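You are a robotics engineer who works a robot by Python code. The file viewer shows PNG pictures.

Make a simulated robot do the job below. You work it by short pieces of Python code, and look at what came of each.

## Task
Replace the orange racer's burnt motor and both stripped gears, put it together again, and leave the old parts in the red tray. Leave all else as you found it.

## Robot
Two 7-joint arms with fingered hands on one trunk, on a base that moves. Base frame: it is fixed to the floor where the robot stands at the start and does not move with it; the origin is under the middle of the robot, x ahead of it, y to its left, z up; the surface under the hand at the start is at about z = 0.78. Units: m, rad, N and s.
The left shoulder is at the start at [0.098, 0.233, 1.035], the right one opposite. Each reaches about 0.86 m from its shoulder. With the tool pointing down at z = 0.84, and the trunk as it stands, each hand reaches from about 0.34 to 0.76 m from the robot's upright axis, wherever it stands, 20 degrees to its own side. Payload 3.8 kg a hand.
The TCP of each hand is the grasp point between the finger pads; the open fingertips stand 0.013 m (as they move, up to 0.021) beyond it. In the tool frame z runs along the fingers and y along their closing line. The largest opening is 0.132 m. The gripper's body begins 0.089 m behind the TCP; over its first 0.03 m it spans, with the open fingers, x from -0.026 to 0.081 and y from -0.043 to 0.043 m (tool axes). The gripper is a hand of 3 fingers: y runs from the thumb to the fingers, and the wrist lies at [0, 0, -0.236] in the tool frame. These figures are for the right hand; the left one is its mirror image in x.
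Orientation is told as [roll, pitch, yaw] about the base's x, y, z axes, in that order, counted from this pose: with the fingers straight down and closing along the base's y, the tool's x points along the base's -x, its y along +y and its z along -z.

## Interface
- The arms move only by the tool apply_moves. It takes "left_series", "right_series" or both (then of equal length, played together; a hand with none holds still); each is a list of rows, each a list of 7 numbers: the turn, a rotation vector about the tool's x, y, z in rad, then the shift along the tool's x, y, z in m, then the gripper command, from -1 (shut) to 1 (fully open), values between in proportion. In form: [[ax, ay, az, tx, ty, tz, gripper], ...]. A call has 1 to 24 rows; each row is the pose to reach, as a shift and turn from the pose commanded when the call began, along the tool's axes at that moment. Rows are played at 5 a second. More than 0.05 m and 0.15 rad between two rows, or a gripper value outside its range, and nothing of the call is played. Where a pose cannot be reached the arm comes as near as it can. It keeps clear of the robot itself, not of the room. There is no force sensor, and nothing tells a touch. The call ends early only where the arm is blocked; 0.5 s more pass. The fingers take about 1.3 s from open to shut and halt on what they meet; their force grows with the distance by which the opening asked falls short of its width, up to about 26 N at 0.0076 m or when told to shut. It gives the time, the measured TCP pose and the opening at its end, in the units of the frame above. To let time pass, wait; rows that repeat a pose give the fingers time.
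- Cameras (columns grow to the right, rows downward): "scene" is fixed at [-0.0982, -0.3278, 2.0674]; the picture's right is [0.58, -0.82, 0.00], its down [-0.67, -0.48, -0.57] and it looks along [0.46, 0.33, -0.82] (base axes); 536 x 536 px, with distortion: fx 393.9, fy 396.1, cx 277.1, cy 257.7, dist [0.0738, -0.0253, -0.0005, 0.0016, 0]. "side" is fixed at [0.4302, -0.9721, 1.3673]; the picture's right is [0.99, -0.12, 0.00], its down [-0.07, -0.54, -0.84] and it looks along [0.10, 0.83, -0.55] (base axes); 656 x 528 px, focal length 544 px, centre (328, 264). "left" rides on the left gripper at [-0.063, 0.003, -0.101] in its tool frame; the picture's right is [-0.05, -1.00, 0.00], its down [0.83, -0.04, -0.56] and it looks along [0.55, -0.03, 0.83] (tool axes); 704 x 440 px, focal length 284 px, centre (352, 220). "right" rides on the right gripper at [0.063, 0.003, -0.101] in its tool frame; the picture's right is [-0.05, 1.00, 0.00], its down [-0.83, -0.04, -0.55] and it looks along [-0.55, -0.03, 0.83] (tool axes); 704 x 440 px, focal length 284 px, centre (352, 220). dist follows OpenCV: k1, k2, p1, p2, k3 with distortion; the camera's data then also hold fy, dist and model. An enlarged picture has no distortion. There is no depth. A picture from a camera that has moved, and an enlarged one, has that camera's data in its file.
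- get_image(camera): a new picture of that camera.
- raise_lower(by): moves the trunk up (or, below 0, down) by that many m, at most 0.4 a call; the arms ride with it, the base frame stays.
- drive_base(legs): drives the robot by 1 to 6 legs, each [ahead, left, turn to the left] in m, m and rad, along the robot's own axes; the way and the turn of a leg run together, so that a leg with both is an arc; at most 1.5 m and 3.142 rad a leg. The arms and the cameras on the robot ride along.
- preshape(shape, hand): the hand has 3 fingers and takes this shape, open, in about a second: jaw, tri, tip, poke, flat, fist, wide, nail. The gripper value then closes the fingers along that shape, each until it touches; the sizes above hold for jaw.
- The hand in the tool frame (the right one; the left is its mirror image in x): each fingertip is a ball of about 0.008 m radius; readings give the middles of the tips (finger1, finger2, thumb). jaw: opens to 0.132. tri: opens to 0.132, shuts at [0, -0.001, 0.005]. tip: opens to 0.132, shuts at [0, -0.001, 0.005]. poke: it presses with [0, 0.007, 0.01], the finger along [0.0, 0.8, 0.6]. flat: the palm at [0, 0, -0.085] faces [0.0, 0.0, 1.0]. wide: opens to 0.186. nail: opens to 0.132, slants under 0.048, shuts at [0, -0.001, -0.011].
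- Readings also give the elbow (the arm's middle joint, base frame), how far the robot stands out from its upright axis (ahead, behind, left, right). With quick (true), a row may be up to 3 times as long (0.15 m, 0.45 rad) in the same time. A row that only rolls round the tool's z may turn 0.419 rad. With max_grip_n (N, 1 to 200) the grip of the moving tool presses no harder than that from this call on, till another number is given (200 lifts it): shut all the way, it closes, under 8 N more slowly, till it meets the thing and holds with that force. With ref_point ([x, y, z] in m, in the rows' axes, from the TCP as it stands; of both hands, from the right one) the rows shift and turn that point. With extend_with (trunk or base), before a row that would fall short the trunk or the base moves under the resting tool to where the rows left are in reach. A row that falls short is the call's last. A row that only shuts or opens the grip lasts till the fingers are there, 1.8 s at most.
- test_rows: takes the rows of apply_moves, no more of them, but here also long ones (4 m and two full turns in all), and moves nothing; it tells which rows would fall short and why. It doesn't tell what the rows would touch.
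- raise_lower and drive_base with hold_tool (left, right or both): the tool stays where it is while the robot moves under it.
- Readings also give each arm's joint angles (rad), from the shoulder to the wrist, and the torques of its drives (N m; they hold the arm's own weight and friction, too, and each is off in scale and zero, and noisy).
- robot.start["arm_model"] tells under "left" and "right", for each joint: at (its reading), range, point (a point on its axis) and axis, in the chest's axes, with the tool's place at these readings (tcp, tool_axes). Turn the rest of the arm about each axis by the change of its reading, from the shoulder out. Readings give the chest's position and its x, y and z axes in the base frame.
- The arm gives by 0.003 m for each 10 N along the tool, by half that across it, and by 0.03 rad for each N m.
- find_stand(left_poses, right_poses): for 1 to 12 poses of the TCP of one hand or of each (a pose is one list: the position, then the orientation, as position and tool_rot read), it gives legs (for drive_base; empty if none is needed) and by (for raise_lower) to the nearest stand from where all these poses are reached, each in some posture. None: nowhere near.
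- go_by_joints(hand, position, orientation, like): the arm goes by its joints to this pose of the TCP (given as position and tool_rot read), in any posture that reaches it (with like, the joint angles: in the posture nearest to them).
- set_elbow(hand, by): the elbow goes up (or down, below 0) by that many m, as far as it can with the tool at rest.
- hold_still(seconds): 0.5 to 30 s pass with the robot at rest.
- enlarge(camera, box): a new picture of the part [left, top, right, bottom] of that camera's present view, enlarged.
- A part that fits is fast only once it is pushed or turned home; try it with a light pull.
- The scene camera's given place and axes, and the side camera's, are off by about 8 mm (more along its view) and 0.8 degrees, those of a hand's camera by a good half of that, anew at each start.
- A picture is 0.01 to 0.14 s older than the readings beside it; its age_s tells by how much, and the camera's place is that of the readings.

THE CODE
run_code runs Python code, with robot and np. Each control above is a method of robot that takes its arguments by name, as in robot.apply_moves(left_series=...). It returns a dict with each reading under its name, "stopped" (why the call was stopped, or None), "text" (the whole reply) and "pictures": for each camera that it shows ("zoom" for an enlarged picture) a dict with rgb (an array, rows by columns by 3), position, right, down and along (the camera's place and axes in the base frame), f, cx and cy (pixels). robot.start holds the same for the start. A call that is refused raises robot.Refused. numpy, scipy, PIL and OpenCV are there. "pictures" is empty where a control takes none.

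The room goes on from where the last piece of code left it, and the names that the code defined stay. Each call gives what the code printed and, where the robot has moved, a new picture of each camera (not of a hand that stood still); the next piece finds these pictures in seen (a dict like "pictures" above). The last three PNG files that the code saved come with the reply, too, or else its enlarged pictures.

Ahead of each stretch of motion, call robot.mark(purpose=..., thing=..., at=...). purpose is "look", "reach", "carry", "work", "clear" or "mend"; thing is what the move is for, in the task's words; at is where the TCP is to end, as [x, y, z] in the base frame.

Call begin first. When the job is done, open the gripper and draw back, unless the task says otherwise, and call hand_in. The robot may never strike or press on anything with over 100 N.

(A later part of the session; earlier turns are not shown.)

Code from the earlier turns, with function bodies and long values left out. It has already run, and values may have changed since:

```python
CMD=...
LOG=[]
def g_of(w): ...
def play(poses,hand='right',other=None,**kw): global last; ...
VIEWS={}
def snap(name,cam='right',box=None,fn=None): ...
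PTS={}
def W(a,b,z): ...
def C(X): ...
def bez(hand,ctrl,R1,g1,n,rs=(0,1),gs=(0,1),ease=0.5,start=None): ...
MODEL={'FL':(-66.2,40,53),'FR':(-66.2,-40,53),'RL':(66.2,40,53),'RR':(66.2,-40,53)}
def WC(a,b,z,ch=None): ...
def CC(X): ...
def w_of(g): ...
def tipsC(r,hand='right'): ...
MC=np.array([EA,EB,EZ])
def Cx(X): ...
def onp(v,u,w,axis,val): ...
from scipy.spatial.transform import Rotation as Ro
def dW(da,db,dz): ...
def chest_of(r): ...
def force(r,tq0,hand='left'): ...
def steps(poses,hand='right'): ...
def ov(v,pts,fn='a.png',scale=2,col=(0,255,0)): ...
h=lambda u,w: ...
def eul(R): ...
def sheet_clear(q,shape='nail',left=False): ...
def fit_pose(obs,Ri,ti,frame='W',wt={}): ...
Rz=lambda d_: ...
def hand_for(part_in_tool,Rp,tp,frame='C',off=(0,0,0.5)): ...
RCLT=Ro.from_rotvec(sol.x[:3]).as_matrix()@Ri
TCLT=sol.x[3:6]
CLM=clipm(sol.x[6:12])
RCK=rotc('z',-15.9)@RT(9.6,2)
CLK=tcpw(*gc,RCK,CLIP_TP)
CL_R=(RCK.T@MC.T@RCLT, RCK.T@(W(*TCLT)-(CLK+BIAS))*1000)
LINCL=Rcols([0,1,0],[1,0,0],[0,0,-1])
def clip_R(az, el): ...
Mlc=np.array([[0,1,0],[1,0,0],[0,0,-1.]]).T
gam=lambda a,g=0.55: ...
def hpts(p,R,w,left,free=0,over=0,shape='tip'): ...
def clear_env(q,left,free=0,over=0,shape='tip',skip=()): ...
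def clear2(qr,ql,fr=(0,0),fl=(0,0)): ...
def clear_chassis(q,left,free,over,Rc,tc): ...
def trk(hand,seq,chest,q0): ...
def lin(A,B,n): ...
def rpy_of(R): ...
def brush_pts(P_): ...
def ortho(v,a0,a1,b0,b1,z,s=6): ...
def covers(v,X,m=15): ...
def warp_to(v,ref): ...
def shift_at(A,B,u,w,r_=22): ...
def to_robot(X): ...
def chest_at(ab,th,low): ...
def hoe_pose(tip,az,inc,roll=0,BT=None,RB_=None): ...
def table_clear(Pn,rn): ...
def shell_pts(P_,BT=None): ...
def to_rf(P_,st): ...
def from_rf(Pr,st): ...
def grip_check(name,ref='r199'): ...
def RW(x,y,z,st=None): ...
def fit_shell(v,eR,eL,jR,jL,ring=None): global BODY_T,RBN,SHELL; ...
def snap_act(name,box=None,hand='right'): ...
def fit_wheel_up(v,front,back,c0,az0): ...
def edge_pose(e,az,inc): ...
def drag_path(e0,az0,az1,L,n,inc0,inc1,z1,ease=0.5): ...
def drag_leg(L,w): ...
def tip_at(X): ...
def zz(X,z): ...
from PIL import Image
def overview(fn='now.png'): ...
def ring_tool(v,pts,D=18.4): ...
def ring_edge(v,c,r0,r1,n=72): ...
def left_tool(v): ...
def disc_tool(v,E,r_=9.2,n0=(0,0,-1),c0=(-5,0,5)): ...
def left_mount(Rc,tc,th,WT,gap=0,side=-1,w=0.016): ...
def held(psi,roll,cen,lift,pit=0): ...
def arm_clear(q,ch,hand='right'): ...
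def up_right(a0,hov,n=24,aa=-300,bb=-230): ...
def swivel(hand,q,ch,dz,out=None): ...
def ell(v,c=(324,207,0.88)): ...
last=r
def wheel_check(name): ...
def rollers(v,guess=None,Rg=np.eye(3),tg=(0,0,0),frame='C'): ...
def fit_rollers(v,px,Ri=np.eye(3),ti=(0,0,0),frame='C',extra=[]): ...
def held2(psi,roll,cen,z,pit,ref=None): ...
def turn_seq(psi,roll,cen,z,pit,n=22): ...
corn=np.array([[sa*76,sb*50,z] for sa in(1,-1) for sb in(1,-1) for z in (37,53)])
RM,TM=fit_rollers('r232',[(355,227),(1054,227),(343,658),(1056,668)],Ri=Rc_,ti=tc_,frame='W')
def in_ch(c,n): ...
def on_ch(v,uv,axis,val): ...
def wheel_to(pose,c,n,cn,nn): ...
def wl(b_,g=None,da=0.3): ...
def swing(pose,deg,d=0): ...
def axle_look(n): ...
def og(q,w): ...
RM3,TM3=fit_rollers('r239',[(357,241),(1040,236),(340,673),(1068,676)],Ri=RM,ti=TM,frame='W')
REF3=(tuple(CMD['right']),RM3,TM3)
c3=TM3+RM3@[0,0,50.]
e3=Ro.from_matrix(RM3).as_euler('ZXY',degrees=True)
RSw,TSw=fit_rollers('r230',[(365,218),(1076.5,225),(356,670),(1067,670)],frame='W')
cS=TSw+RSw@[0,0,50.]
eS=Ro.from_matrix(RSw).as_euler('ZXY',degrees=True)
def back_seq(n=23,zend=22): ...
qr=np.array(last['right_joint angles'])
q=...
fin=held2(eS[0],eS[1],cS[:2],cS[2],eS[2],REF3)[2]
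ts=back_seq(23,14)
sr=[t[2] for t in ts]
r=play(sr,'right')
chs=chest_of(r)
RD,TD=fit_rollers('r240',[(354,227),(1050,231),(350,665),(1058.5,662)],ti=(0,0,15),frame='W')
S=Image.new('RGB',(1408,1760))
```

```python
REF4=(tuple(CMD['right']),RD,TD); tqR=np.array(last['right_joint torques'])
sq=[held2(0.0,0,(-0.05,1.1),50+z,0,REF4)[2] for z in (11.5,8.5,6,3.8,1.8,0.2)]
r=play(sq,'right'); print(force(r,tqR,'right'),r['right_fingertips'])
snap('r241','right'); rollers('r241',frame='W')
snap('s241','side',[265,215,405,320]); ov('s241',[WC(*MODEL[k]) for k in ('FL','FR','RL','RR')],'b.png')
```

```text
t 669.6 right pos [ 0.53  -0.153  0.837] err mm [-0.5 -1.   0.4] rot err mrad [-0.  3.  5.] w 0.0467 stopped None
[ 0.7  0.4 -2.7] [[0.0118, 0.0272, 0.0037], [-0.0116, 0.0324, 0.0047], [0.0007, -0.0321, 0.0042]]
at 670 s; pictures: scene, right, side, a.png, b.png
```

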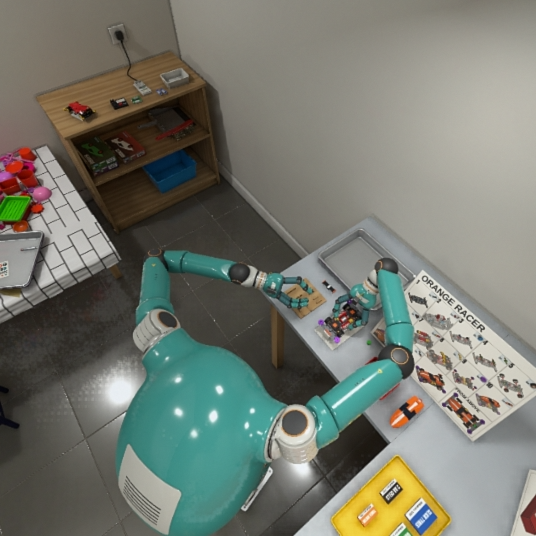

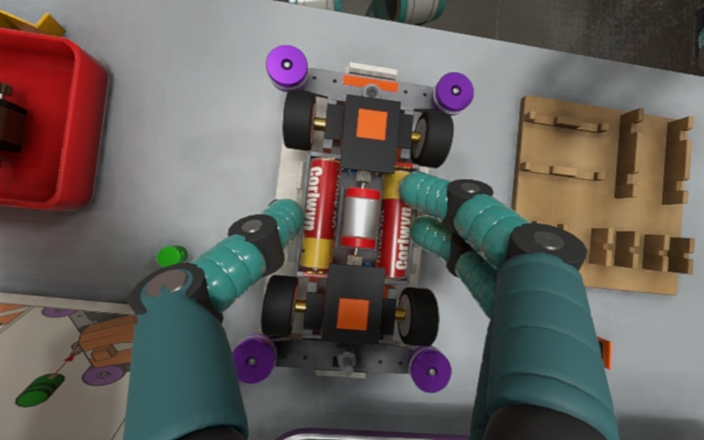

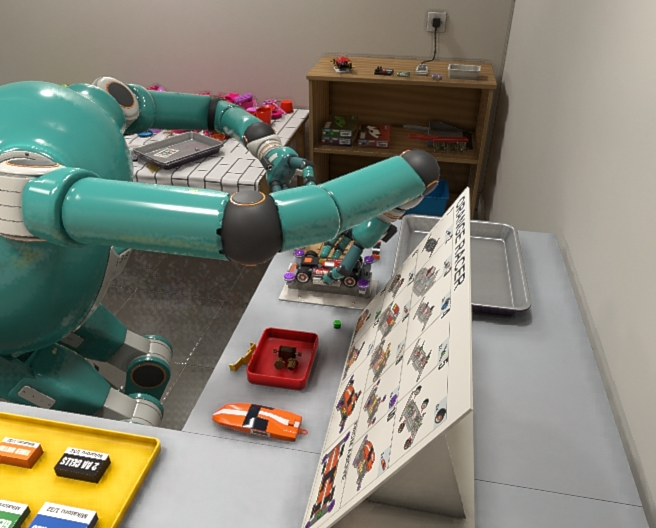

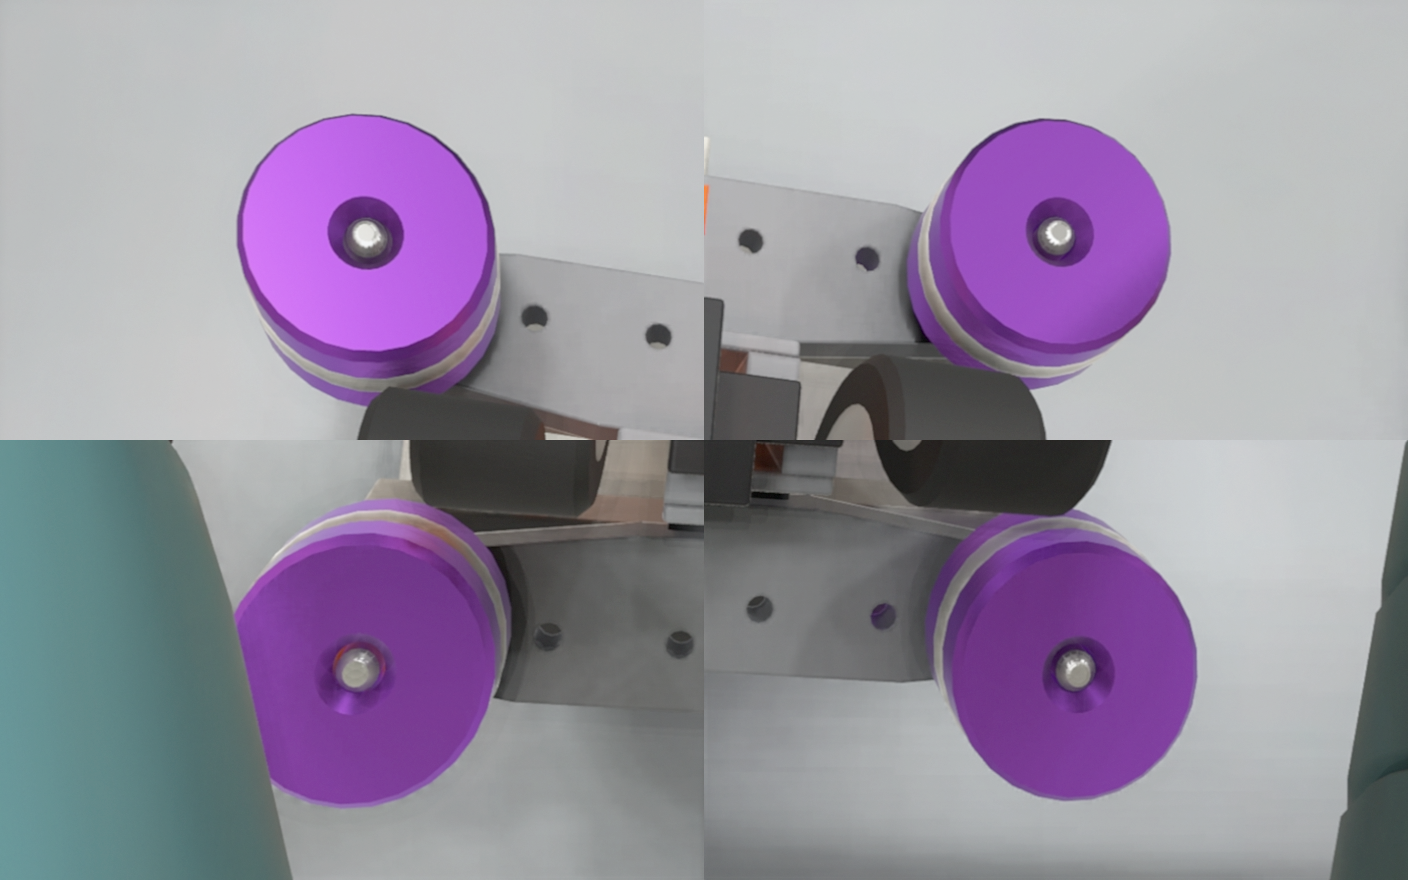

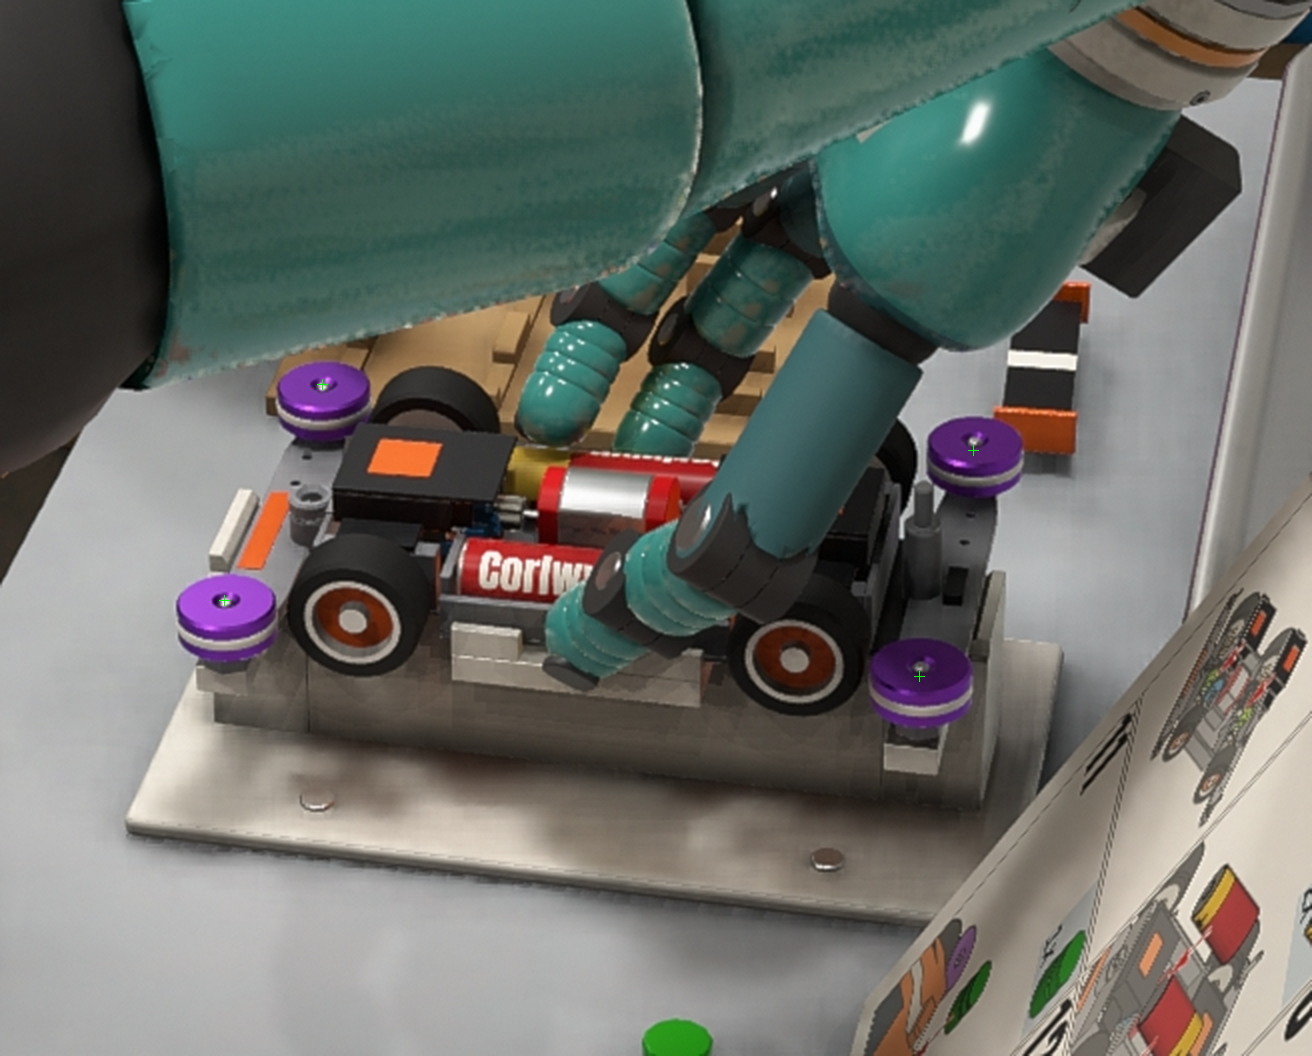

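```python
RE,TE=fit_rollers('r241',[(366,232),(1060,232),(356,677),(1079,674)],frame='W')
q=held2(0.0,0,(-0.05,1.1),50-0.4,0.8,REF4)[2]
r=play([q,og(q,0.065)],'right'); print(r['right_fingertips'],tipsC(r))
snap('r242','right'); rollers('r242',frame='W')
snap('s242','side',[265,215,405,320]); ov('s242',[WC(*MODEL[k]) for k in ('FL','FR','RL','RR')],'b.png')
```

```text
t [1.42 0.72 0.48] zyx [ 0.  -1.5 -0.2] res [ 1. -1. -1. -0.  1. -0. -1.  1.]
t 670.9 right pos [ 0.531 -0.154  0.835] err mm [ 0.5 -1.4 -0.3] rot err mrad [-3.  3.  6.] w 0.0637 stopped None
[[0.0117, 0.0396, 0.0049], [-0.0118, 0.039, 0.0045], [0.0004, -0.0417, 0.0041]] [array([-16.3,  33.3,  63.2]), array([ 2.7, 37.1, 49.9]), array([  4.6, -44.5,  47.1])]
at 671 s; pictures: scene, right, side, a.png, b.png
```

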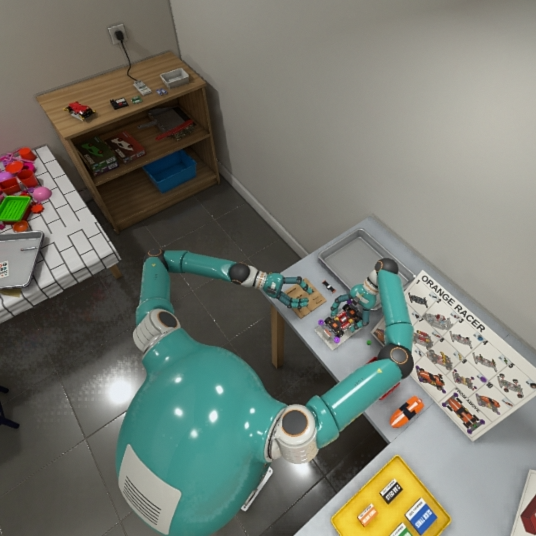

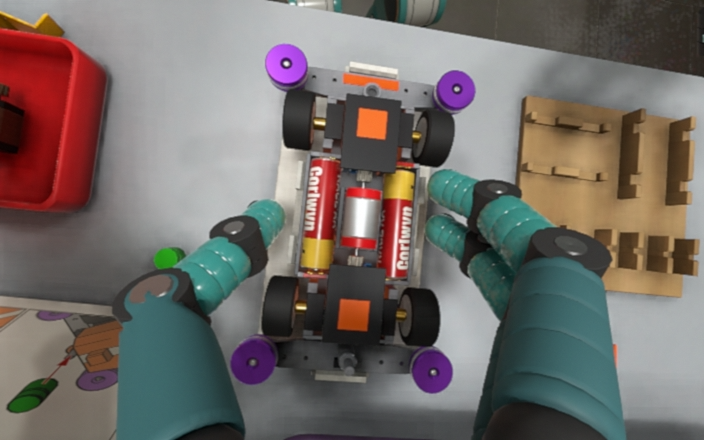

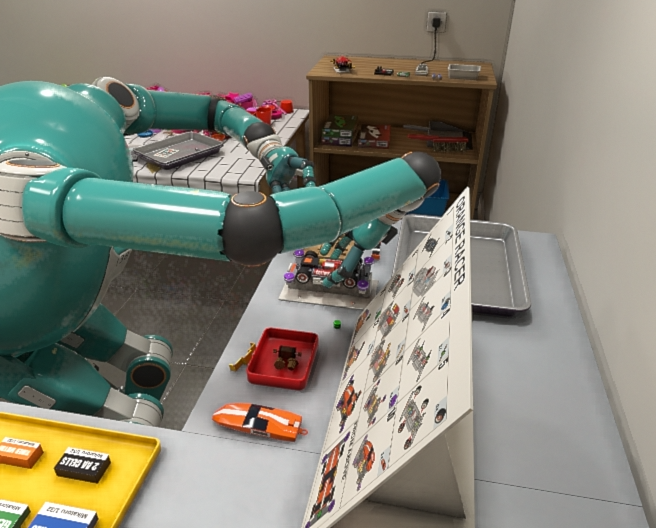

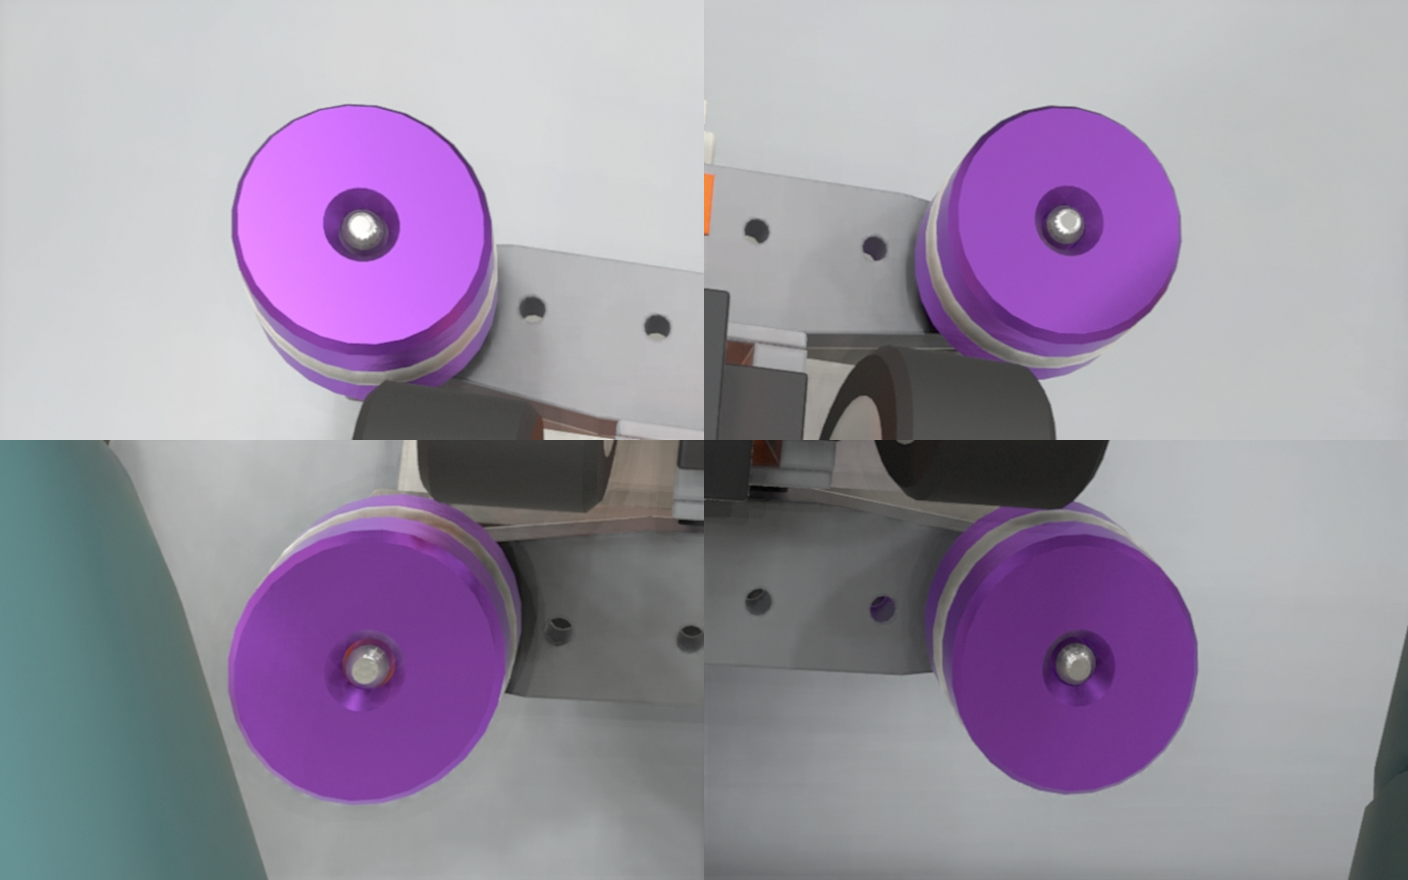

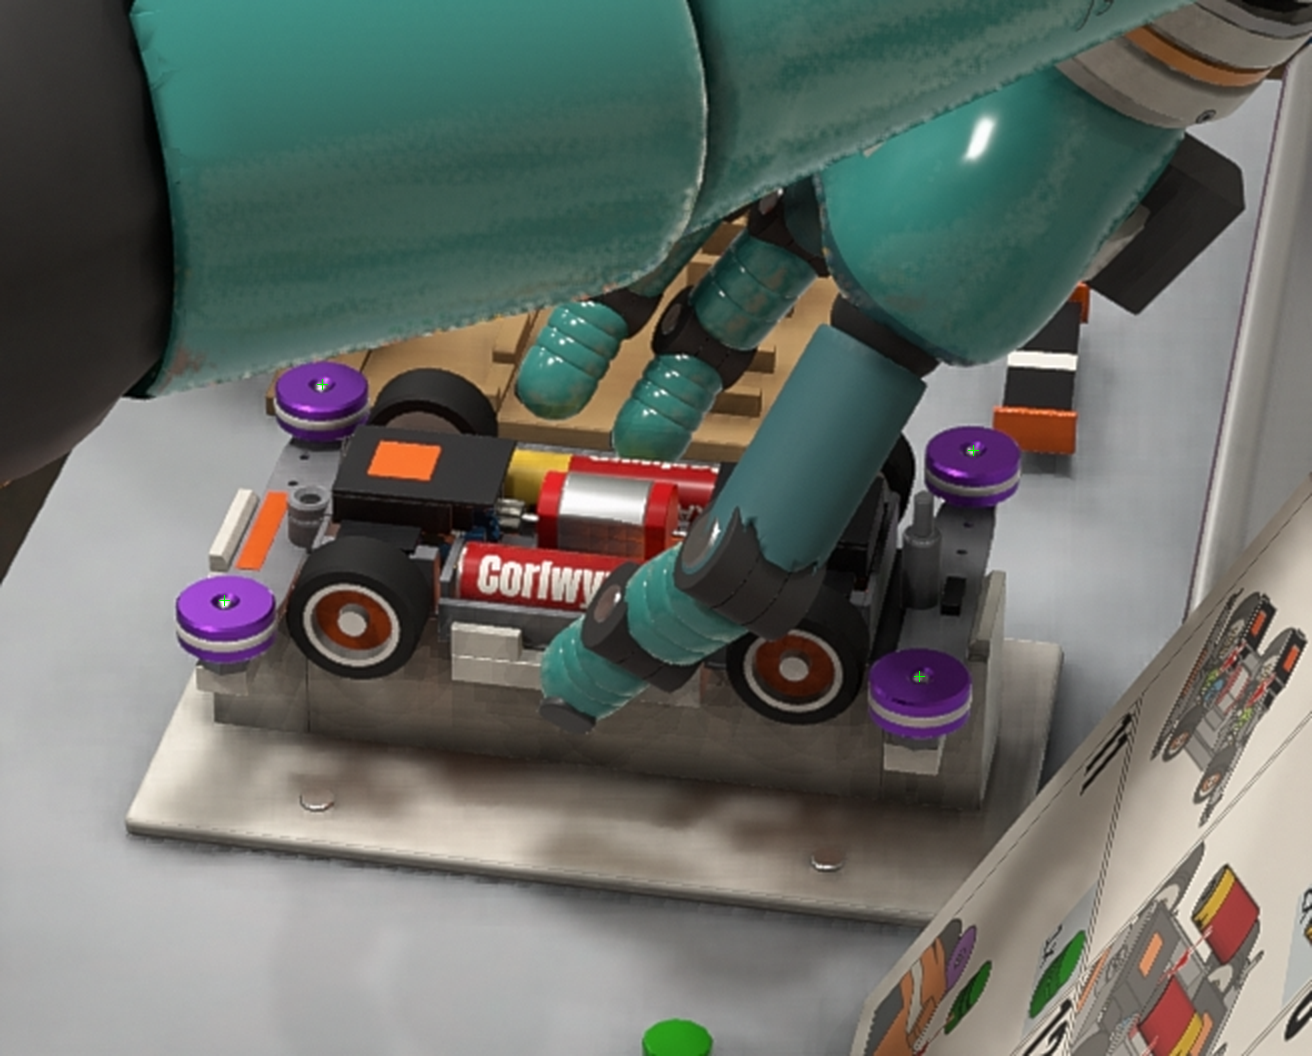

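```python
print(CLM); print(TCLT,np.round(RCLT,2)); print('CLK',C(CLK) if np.ndim(CLK)==1 else CLK,eul(RCK)); print('CL_R',CL_R); print('LINCL',LINCL); print(Mlc)
print([k for k in VIEWS if k[0]=='r' and k[1:3].isdigit() and 30<=int(''.join(c for c in k[1:4] if c.isdigit()))<=46])
snap('s243','side',[215,325,295,385],'a.png'); ov('s243',[W(*(TCLT+RCLT@np.array(v,float))) for v in CLM.values()] if isinstance(CLM,dict) else [],'a.png')
```

```text
{'T-': array([-7.927, -9.689,  0.   ]), 'P-': array([ -5.829, -28.696,  -5.99 ]), 'L-': array([ -5.829, -28.696, -16.997]), 'T+': array([-7.927,  9.689,  0.   ]), 'P+': array([-5.829, 28.696, -5.99 ]), 'L+': array([ -5.829,  28.696, -16.997]), 'Tb-': array([ 7.927, -9.689,  0.   ]), 'Pb-': array([  5.829, -28.696,  -5.99 ]), 'Lb-': array([  5.829, -28.696, -16.997]), 'Tb+': array([7.927, 9.689, 0.   ]), 'Pb+': array([ 5.829, 28.696, -5.99 ]), 'Lb+': array([  5.829,  28.696, -16.997])}
[ -87.297 -212.9      9.163] [[ 0.16  0.27  0.95]
 [-0.04  0.96 -0.27]
 [-0.99  0.    0.16]]
CLK [-105.9 -208.4   13.6] [-6.4  1.9  0.5]
CL_R (array([[-0.196, -0.167, -0.966],
       [-0.029,  0.986, -0.164],
       [ 0.98 , -0.005, -0.198]]), array([-19.113,  -2.503,   4.285]))
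LINCL [[ 0.3    0.954  0.   ]
 [ 0.954 -0.3    0.   ]
 [ 0.     0.    -1.   ]]
[[ 0.  1.  0.]
 [ 1.  0.  0.]
 [ 0.  0. -1.]]
['r30a', 'r30b', 'r31a', 'r31b', 'r33', 'r34', 'r35a', 'r35b', 'r35c', 'r35d', 'r36', 'r37', 'r38', 'r39', 'r40', 'r41', 'r42', 'r43', 'r44', 'r44b', 'r44c', 'r44d', 'r44e', 'r45', 'r46']
at 671 s; pictures: a.png
```

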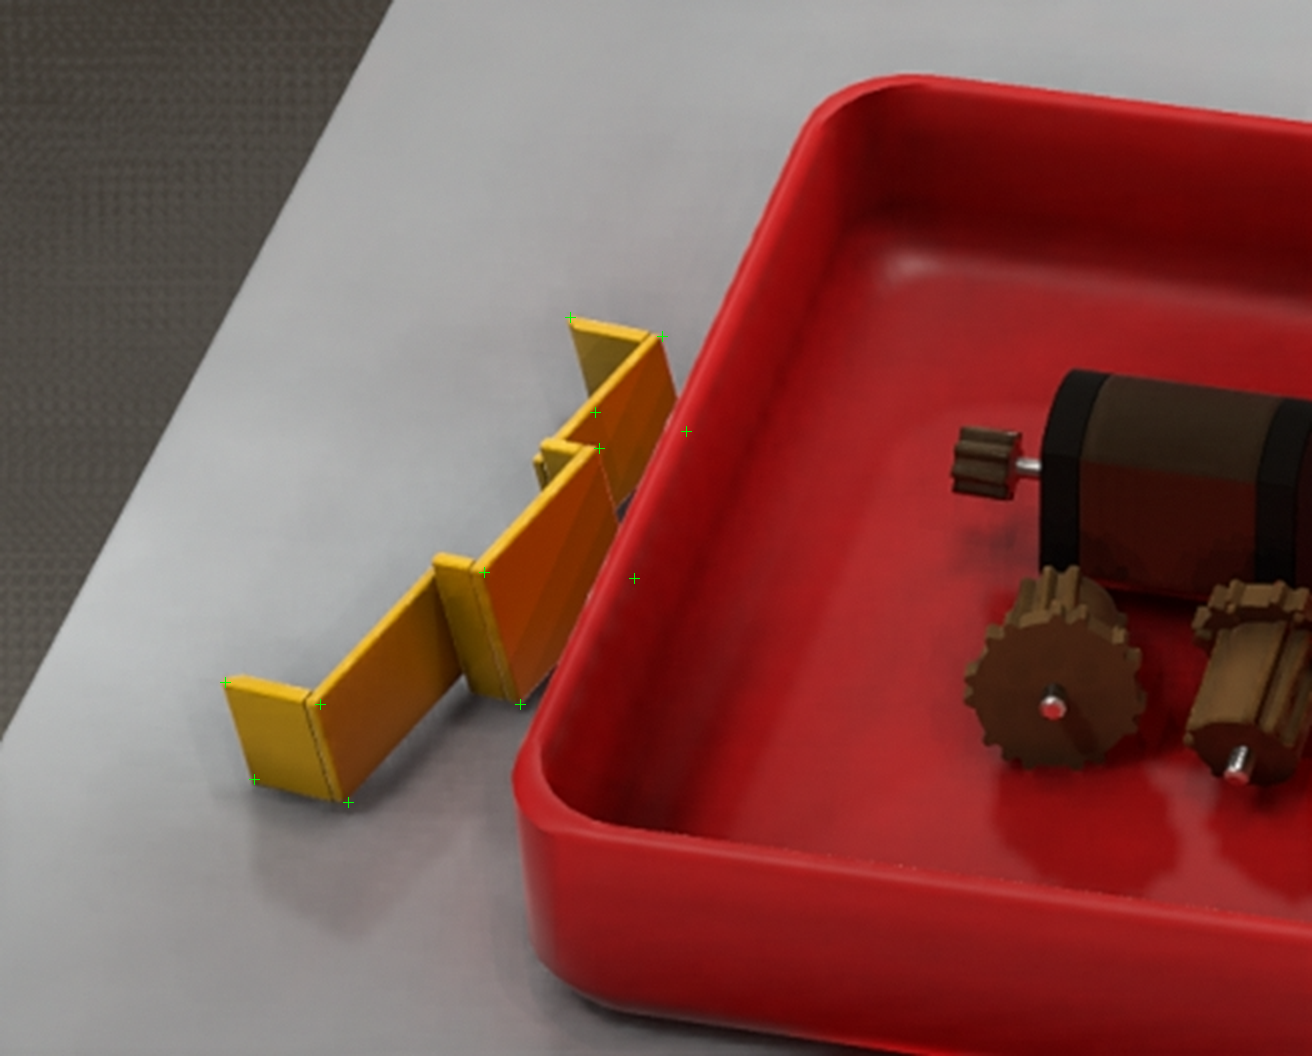

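```python
ks=['r35a','r36','r37','l37','r38','l38','r39','r40']
S=Image.new('RGB',(1408,1760))
for i,k in enumerate(ks): S.paste(gam(VIEWS[k]['rgb'],0.7).resize((704,440)),(704*(i%2),440*(i//2)))
S.save('a.png')
for i,(hd,c_,rd) in enumerate(LOG[:80]):
    if 70<rd['t']<150: print(i,rd['t'],hd,CC(c_[0]),eul(c_[1]),rd[hd+'_shape'],round(w_of(c_[2]),1),rd[hd+'_grip_width'])
```

```text
30 70.7 right [-0.1 -0.2 69.2] [-0.1  0.  -0. ] tip 0.0 0.0388
31 72.8 right [-0.1 -0.2 83.2] [-0.1  0.  -0. ] tip 0.0 0.0377
32 77.1 right [ -35.6 -335.5   42. ] [-0.1  0.  -0. ] tip 0.0 0.0377
33 78.6 right [ -35.6 -335.5   16.8] [-0.1  5.2  0. ] tip 0.0 0.0377
34 80.2 right [ -35.6 -335.5   16.8] [-0.1  5.2  0. ] tip 54.0 0.0535
35 84.2 right [ 0.1 -0.6 95. ] [-0.1  0.  -0. ] tip 74.0 0.0728
36 86.3 right [-4.9 -1.8 59. ] [ 9.9 18.  -0.2] tip 68.0 0.0697
37 87.4 right [-3.4 -1.8 58.3] [ 9.9 18.  -0.2] tip 68.0 0.0684
38 88.8 right [-3.4 -1.8 58.3] [ 9.9 18.  -0.2] tip 51.0 0.0506
39 91.0 right [-3.4 -1.8 65.3] [ 9.9 18.  -0.2] tip 51.0 0.0514
40 93.0 right [-3.4 -1.8 57.3] [ 9.9 18.  -0.2] tip 66.0 0.0651
41 93.9 right [-3.4 -1.8 57.3] [ 9.9 18.  -0.2] tip 43.0 0.0512
42 95.2 right [-3.4 -1.8 60.3] [ 9.9 18.  -0.2] tip 43.0 0.0485
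43 96.5 right [-3.4 -1.8 64.3] [ 9.9 18.  -0.2] tip 43.0 0.0465
44 100.5 right [-108.7 -216.1   27.4] [ 9.3 18.   0. ] tip 43.0 0.0458
45 101.7 right [-108.7 -216.1   16.9] [ 9.3 18.   0. ] tip 43.0 0.0458
46 103.6 right [-108.7 -216.1   16.9] [ 9.3 18.   0. ] tip 70.0 0.0696
47 105.1 right [ -85.3 -200.4   80. ] [-0.1  8.   0. ] tip 110.0 0.1046
48 109.8 right [35.6 -0.5 96. ] [ 0.9  0.  -0. ] nail 30.0 0.0296
49 111.7 right [35.2  0.1 56.1] [ 0.5  0.  -0. ] nail 24.0 0.0246
50 113.3 right [35.2  0.1 56.1] [ 0.5  0.  -0. ] nail 8.0 0.0168
51 115.9 right [35.2  0.1 63.1] [ 0.5  0.  -0. ] nail 8.0 0.0075
52 118.7 right [35.2  0.1 63.1] [ 0.5  0.  -0. ] nail 34.0 0.0317
53 120.2 right [35.  -5.3 59.7] [4.3 5.4 4.8] nail 28.0 0.0271
54 121.2 right [35.  -5.3 59.7] [4.3 5.4 4.8] nail 12.0 0.018
55 123.6 right [47.  -5.3 83.7] [ 0.5  0.  -0. ] nail 12.0 0.0169
56 127.5 right [ -40.2 -122.5    9. ] [89.9  0.  -0. ] nail 12.0 0.0161
57 128.3 right [ -40.2 -122.5    4.3] [89.9  0.  -0. ] nail 12.0 0.0157
58 129.8 right [ -40.2 -122.5    4.3] [89.9  0.  -0. ] nail 30.0 0.0285
59 133.8 right [44.2 -0.4 82.7] [ 8.1 15.  -0.1] nail 92.0 0.0881
60 135.1 right [36.2 -0.1 55.1] [ 8.  15.  -0.1] nail 85.0 0.0831
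61 141.3 right [37.  -0.1 54.4] [ 7.5 15.  -0.1] nail 64.0 0.0699
62 142.6 right [37.  -0.1 63.9] [ 7.5 15.  -0.1] nail 64.0 0.0697
63 146.7 right [-49.6 195.   55.8] [ 7.5 12.  -0.1] nail 64.0 0.0691
64 147.7 right [-51.3 196.9  30.2] [ 6.1 12.   2.2] nail 64.0 0.0691
at 671 s; pictures: a.png
```

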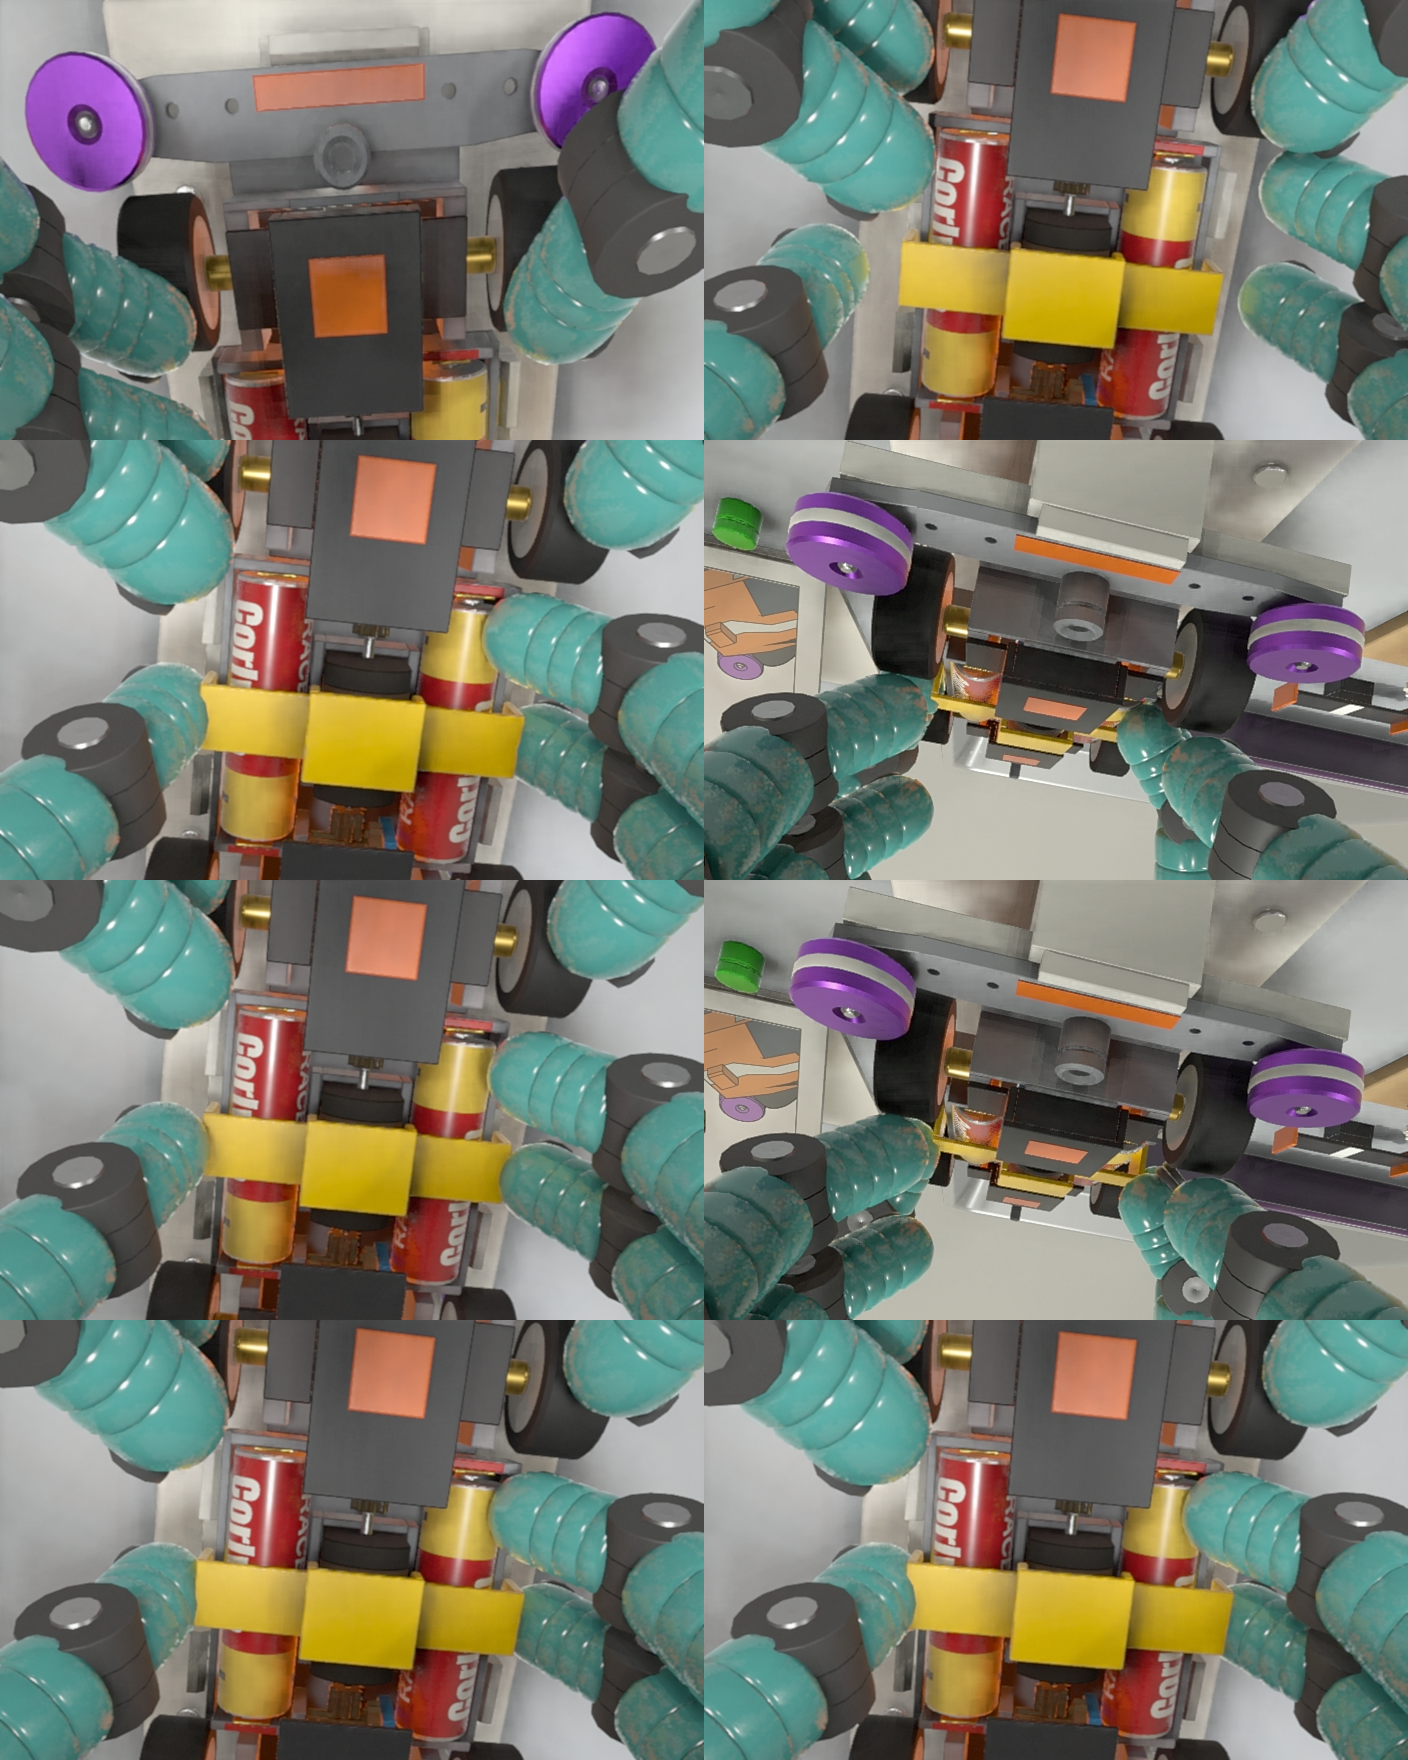

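```python
qr=np.array(last['right_joint angles']); ql=np.array(last['left_joint angles']); print(np.round(qr,2),np.round(ql,2))
hovC=(CLK+dW(-3,0,45),RCK,g_of(0.066))
sq=bez('right',[CMD['right'][0]+dW(5,0,70),W(-50,-110,140),W(-105,-208,120),hovC[0]],RCK,g_of(0.066),18,rs=(0.1,0.9)); o=trk('right',sq,chs,qr); print(np.round(o[0],2),o[1:],steps(sq)); qk=trk('right',[(CLK,RCK)],chs,o[0])[0]
print([clear_env(s,False)[0] for s in sq[:6]])
def left_on_clip(Rc,tc,dz=5,w=0.024,off=(0,0)): return (W(*(np.array(tc,float)+Rc@[off[0],off[1],-dz])),MC.T@Rc@Mlc,g_of(w))
def clear2n(qr_,ql_,fr=(1,7)):
    A,ra=hpts(qr_[0],qr_[1],w_of(qr_[2]),False,*fr); B,rb=hpts(ql_[0],ql_[1],w_of(ql_[2]),True,0,0,'nail')
    Dm=np.linalg.norm(A[:,None]-B[None],axis=2)-ra[:,None]-rb[None]; i,j=np.unravel_index(Dm.argmin(),Dm.shape); return round(float(Dm.min()),1),int(i),int(j)
for az,el,pos in ((90,35,(-50,-40,150)),(90,45,(-60,-40,130)),(70,40,(-60,-40,130)),(110,40,(-70,-40,130)),(130,40,(-60,-40,130))):
    Rc=clip_R(az,el); pr=hand_for(CL_R,Rc,pos,'W')+(g_of(0.052),); pl=left_on_clip(Rc,pos)
    o=trk('right',bez('right',[CLK+dW(-10,0,120),pr[0]],pr[1],None,16,start=(CLK,RCK,0)),chs,qk); ol=trk('left',lin(CMD['left'],pl,14),chs,ql)
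    print(az,el,'R',np.round(o[0],2),o[1:3],o[4],'| L',np.round(ol[0],2),ol[1:3],ol[4],clear2n(pr,pl),round(np.degrees(np.linalg.norm(Ro.from_matrix(CMD['left'][1].T@pl[1]).as_rotvec()))))
    for yaw in (0,180):
        ps=left_on_clip(Rz(yaw),(0,0.6,66),5,0.008); o2=trk('left',lin(pl,ps,14),chs,ol[0]); print('     seat',yaw,np.round(o2[0],2),o2[1:3],o2[4],round(np.degrees(np.linalg.norm(Ro.from_matrix(pl[1].T@ps[1]).as_rotvec()))))
```

```text
[ 1.95  0.89 -1.27  1.09  2.11 -1.9  -0.73] [ 1.28  1.18 -0.8   2.22 -2.    0.32  0.6 ]
[ 2.34  1.89 -1.77  2.38  1.8  -1.41 -0.23] (0.14, 0.0, array([-386., -209.,  258.]), array([-226., -478.,  338.]), array([-101., -211.,  295.])) (np.float64(0.020328012347559456), np.float64(0.04584899095560491))
[('batt', 5.5), ('batt', 10.3), ('cover', 17.6), ('cover', 22.2), ('cover', 30.0), ('cover', 36.2)]
90 35 R [ 2.62  1.64 -1.89  2.12  2.08 -1.09 -2.13] (0.08, 0.1) [-177. -424.  379.] | L [ 1.87  0.61 -0.95  1.54 -1.19  1.06 -0.67] (0.33, 0.0) [-235.  371.  204.] (20.5, 15, 0) 58
     seat 0 [ 2.22  0.21 -1.28  0.96 -1.53  1.63 -2.22] (0.36, 0.0) [-204.  219.  279.] 102
     seat 180 [ 2.29  0.23 -1.43  0.96 -1.38  1.55  0.91] (0.46, 0.0) [-206.  218.  298.] 102
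90 45 R [ 2.64  1.76 -2.04  2.2   2.11 -0.87 -2.25] (0.05, 0.1) [-198. -451.  362.] | L [ 1.95  0.6  -1.04  1.56 -1.27  1.12 -0.56] (0.32, 0.0) [-229.  362.  228.] (20.5, 15, 0) 64
     seat 0 [ 2.23  0.21 -1.3   0.96 -1.51  1.62 -2.22] (0.37, 0.0) [-204.  219.  281.] 98
     seat 180 [ 2.3   0.23 -1.43  0.96 -1.38  1.54  0.91] (0.46, 0.0) [-206.  218.  299.] 98
70 40 R [ 2.72  1.73 -2.03  2.35  1.79 -0.91 -1.57] (0.04, 0.1) [-197. -446.  372.] | L [ 1.91  0.44 -0.92  1.24 -1.1   1.41 -1.05] (0.34, 0.0) [-216.  318.  205.] (20.5, 15, 0) 77
     seat 0 [ 2.21  0.21 -1.25  0.96 -1.56  1.65 -2.22] (0.3, 0.0) [-203.  219.  275.] 84
     seat 180 [ 2.28  0.23 -1.4   0.96 -1.41  1.56  0.91] (0.45, 0.0) [-205.  218.  295.] 117
110 40 R [ 2.56  1.63 -1.94  2.05  2.27 -1.06 -2.64] (0.09, 0.1) [-171. -422.  372.] | L [ 1.94  0.73 -1.12  1.89 -1.63  0.85  0.06] (0.3, 0.0) [-246.  399.  234.] (20.5, 15, 0) 46
     seat 0 [ 2.24  0.22 -1.31  0.96 -1.5   1.61 -2.22] (0.39, 0.0) [-204.  219.  282.] 117
     seat 180 [ 2.26  0.22 -1.35  0.96 -1.46  1.59  0.92] (0.42, 0.0) [-204.  219.  288.] 84
130 40 R [ 1.95  1.48 -1.2   1.84  2.22 -1.42 -2.89] (0.11, 0.1) [-127. -398.  308.] | L [ 1.89  0.65 -1.06  2.02 -2.1   1.06  0.65] (0.29, 0.0) [-239.  381.  214.] (20.5, 15, 0) 37
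     seat 0 [ 2.22  0.21 -1.27  0.96 -1.54  1.64 -2.22] (0.37, 0.0) [-203.  219.  277.] 135
     seat 180 [ 2.16  0.19 -1.16  0.96 -1.65  1.7   0.92] (0.31, 0.0) [-203.  217.  261.] 70
at 671 s; pictures: none, as the robot has not moved
```

```python
robot.mark(purpose='reach',thing='yellow clip',at=[float(x) for x in CLK])
hovC=(CLK+dW(-3,0,35),RCK,g_of(0.066))
sq=bez('right',[CMD['right'][0]+dW(5,0,70),W(-40,-110,120),W(-100,-208,95),hovC[0]],RCK,g_of(0.066),18,rs=(0.1,0.9)); o=trk('right',sq,chs,qr); print(np.round(o[0],2),o[1:],steps(sq),min(clear_env(s,False)[0][1] for s in sq[1:]))
r=play(sq,'right'); chs=chest_of(r); print(np.round(r['right_joint angles'],2))
snap('r244','right',[240,110,464,250]); ov('r244',[W(*(TCLT+RCLT@np.array(v,float))) for v in CLM.values()],'a.png')
```

```text
[ 2.32  1.89 -1.78  2.38  1.77 -1.38 -0.23] (0.13, 0.0, array([-386., -209.,  257.]), array([-224., -478.,  338.]), array([-101., -211.,  285.])) (np.float64(0.01958857716418455), np.float64(0.04584899095560491)) 9.6
t 675.0 right pos [ 0.365 -0.317  0.828] err mm [ 0.8 -0.7 -0.9] rot err mrad [ 0.  5. -0.] w 0.0648 stopped None
[ 1.74  1.88 -1.18  2.38  1.8  -1.39 -0.23]
at 675 s; pictures: scene, right, side, a.png
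```

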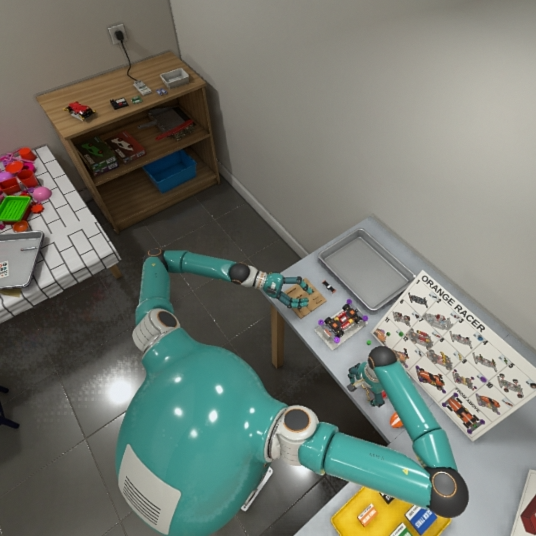

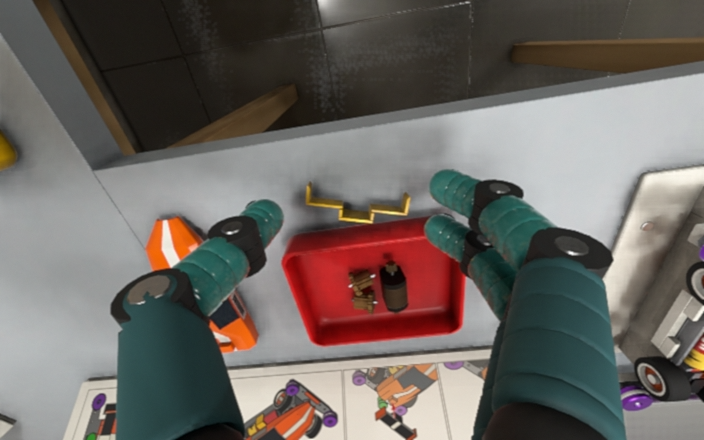

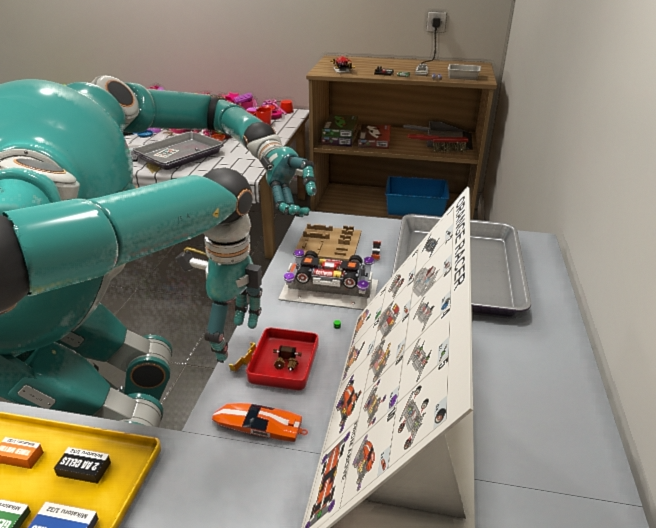

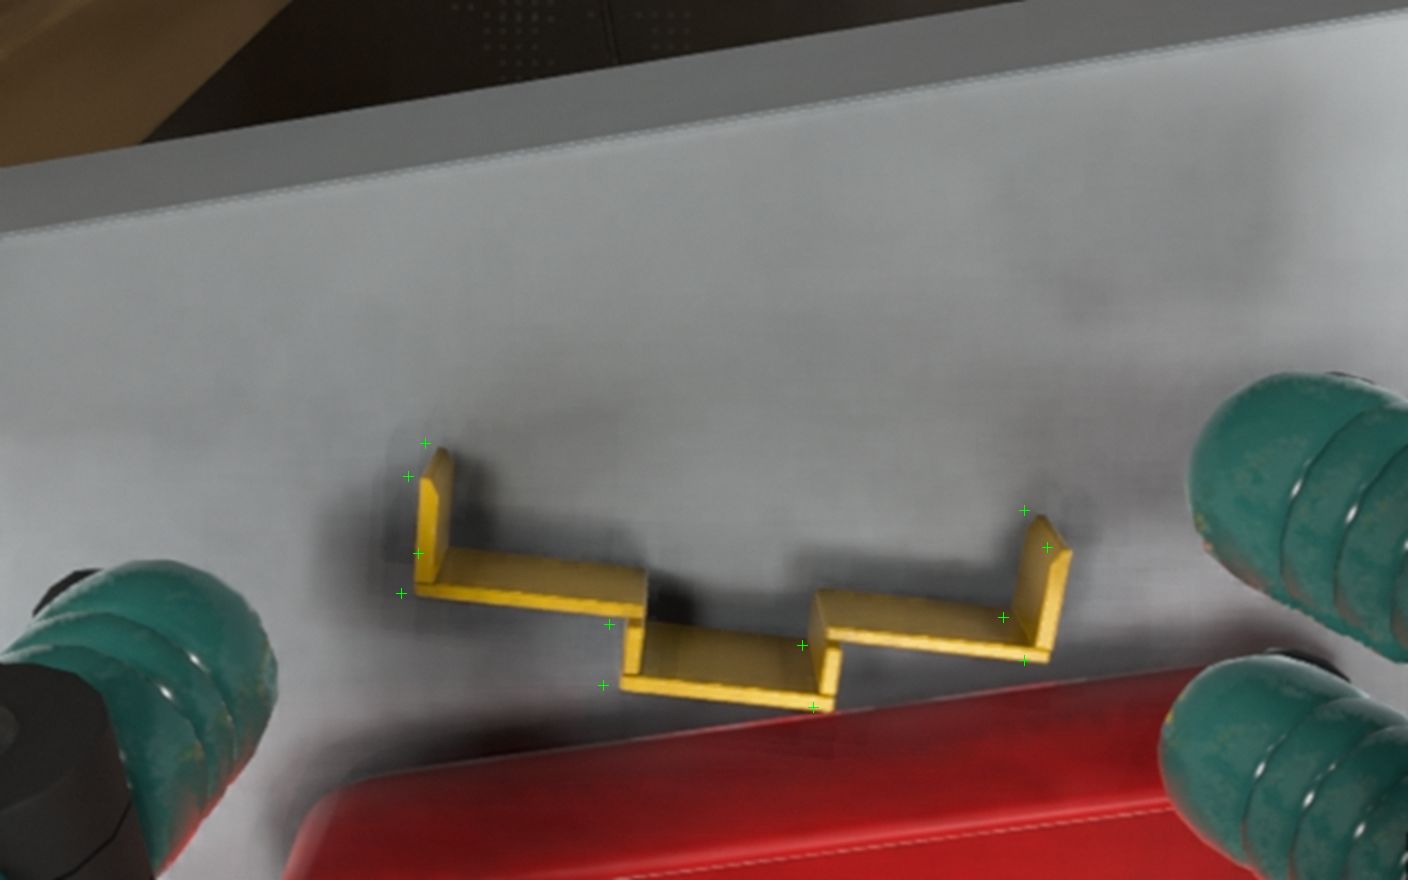

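```python
px={'T-':(620,689),'T+':(833,712),'P-':(415,594),'P+':(1049,662),'L-':(421,478),'L+':(1072,551),'Lb-':(439,447),'Lb+':(1044,516)}
RCL2,TCL2=fit_pose([('r244',CLM[k],*h(*v)) for k,v in px.items()]+[('s243',CLM[k],*h(*v)) for k,v in {'L-':(224,681),'L+':(570,317),'T-':(482,572),'P-':(316,703),'T+':(598,447),'P+':(660,336)}.items()],RCLT,TCLT,'W',wt={'s243':0.4})
print(np.round(RCL2,3))
print('rim inner edge',onp('r244',*h(1165,808),2,24),onp('r244',*h(620,878),2,24),'base',onp('r244',*h(1200,668),2,3),onp('r244',*h(400,775),2,3))
snap('r244t','right',[380,190,494,262]); ov('r244t',[W(a_,b_,24) for a_ in (-78,-76) for b_ in (-180,-170,-160)],'a.png')
for k in ('L+','L-'): print(k,np.round(TCL2+RCL2@[0,CLM[k][1],-11.5],1))
```

```text
t [ -87.01 -211.38    9.69] zyx [-10.5  79.6   5.2] res [-0. -1. -2. -1.  1.  1. -3.  1.  2. -0. -4. -1.  2. -1. -1. -1.  2. -2.  1. -3.  2. -2.  3. -2.  1. -3.  1. -3.]
[[ 0.178  0.27   0.946]
 [-0.033  0.963 -0.268]
 [-0.984  0.016  0.18 ]]
rim inner edge [ -74.7 -173.    24. ] [ -74.6 -223.1   24. ] base [ -75.5 -165.1    3. ] [ -75.5 -247.1    3. ]
L+ [ -90.1 -180.7    8.1]
L- [-105.6 -235.9    7.1]
at 675 s; pictures: a.png
```

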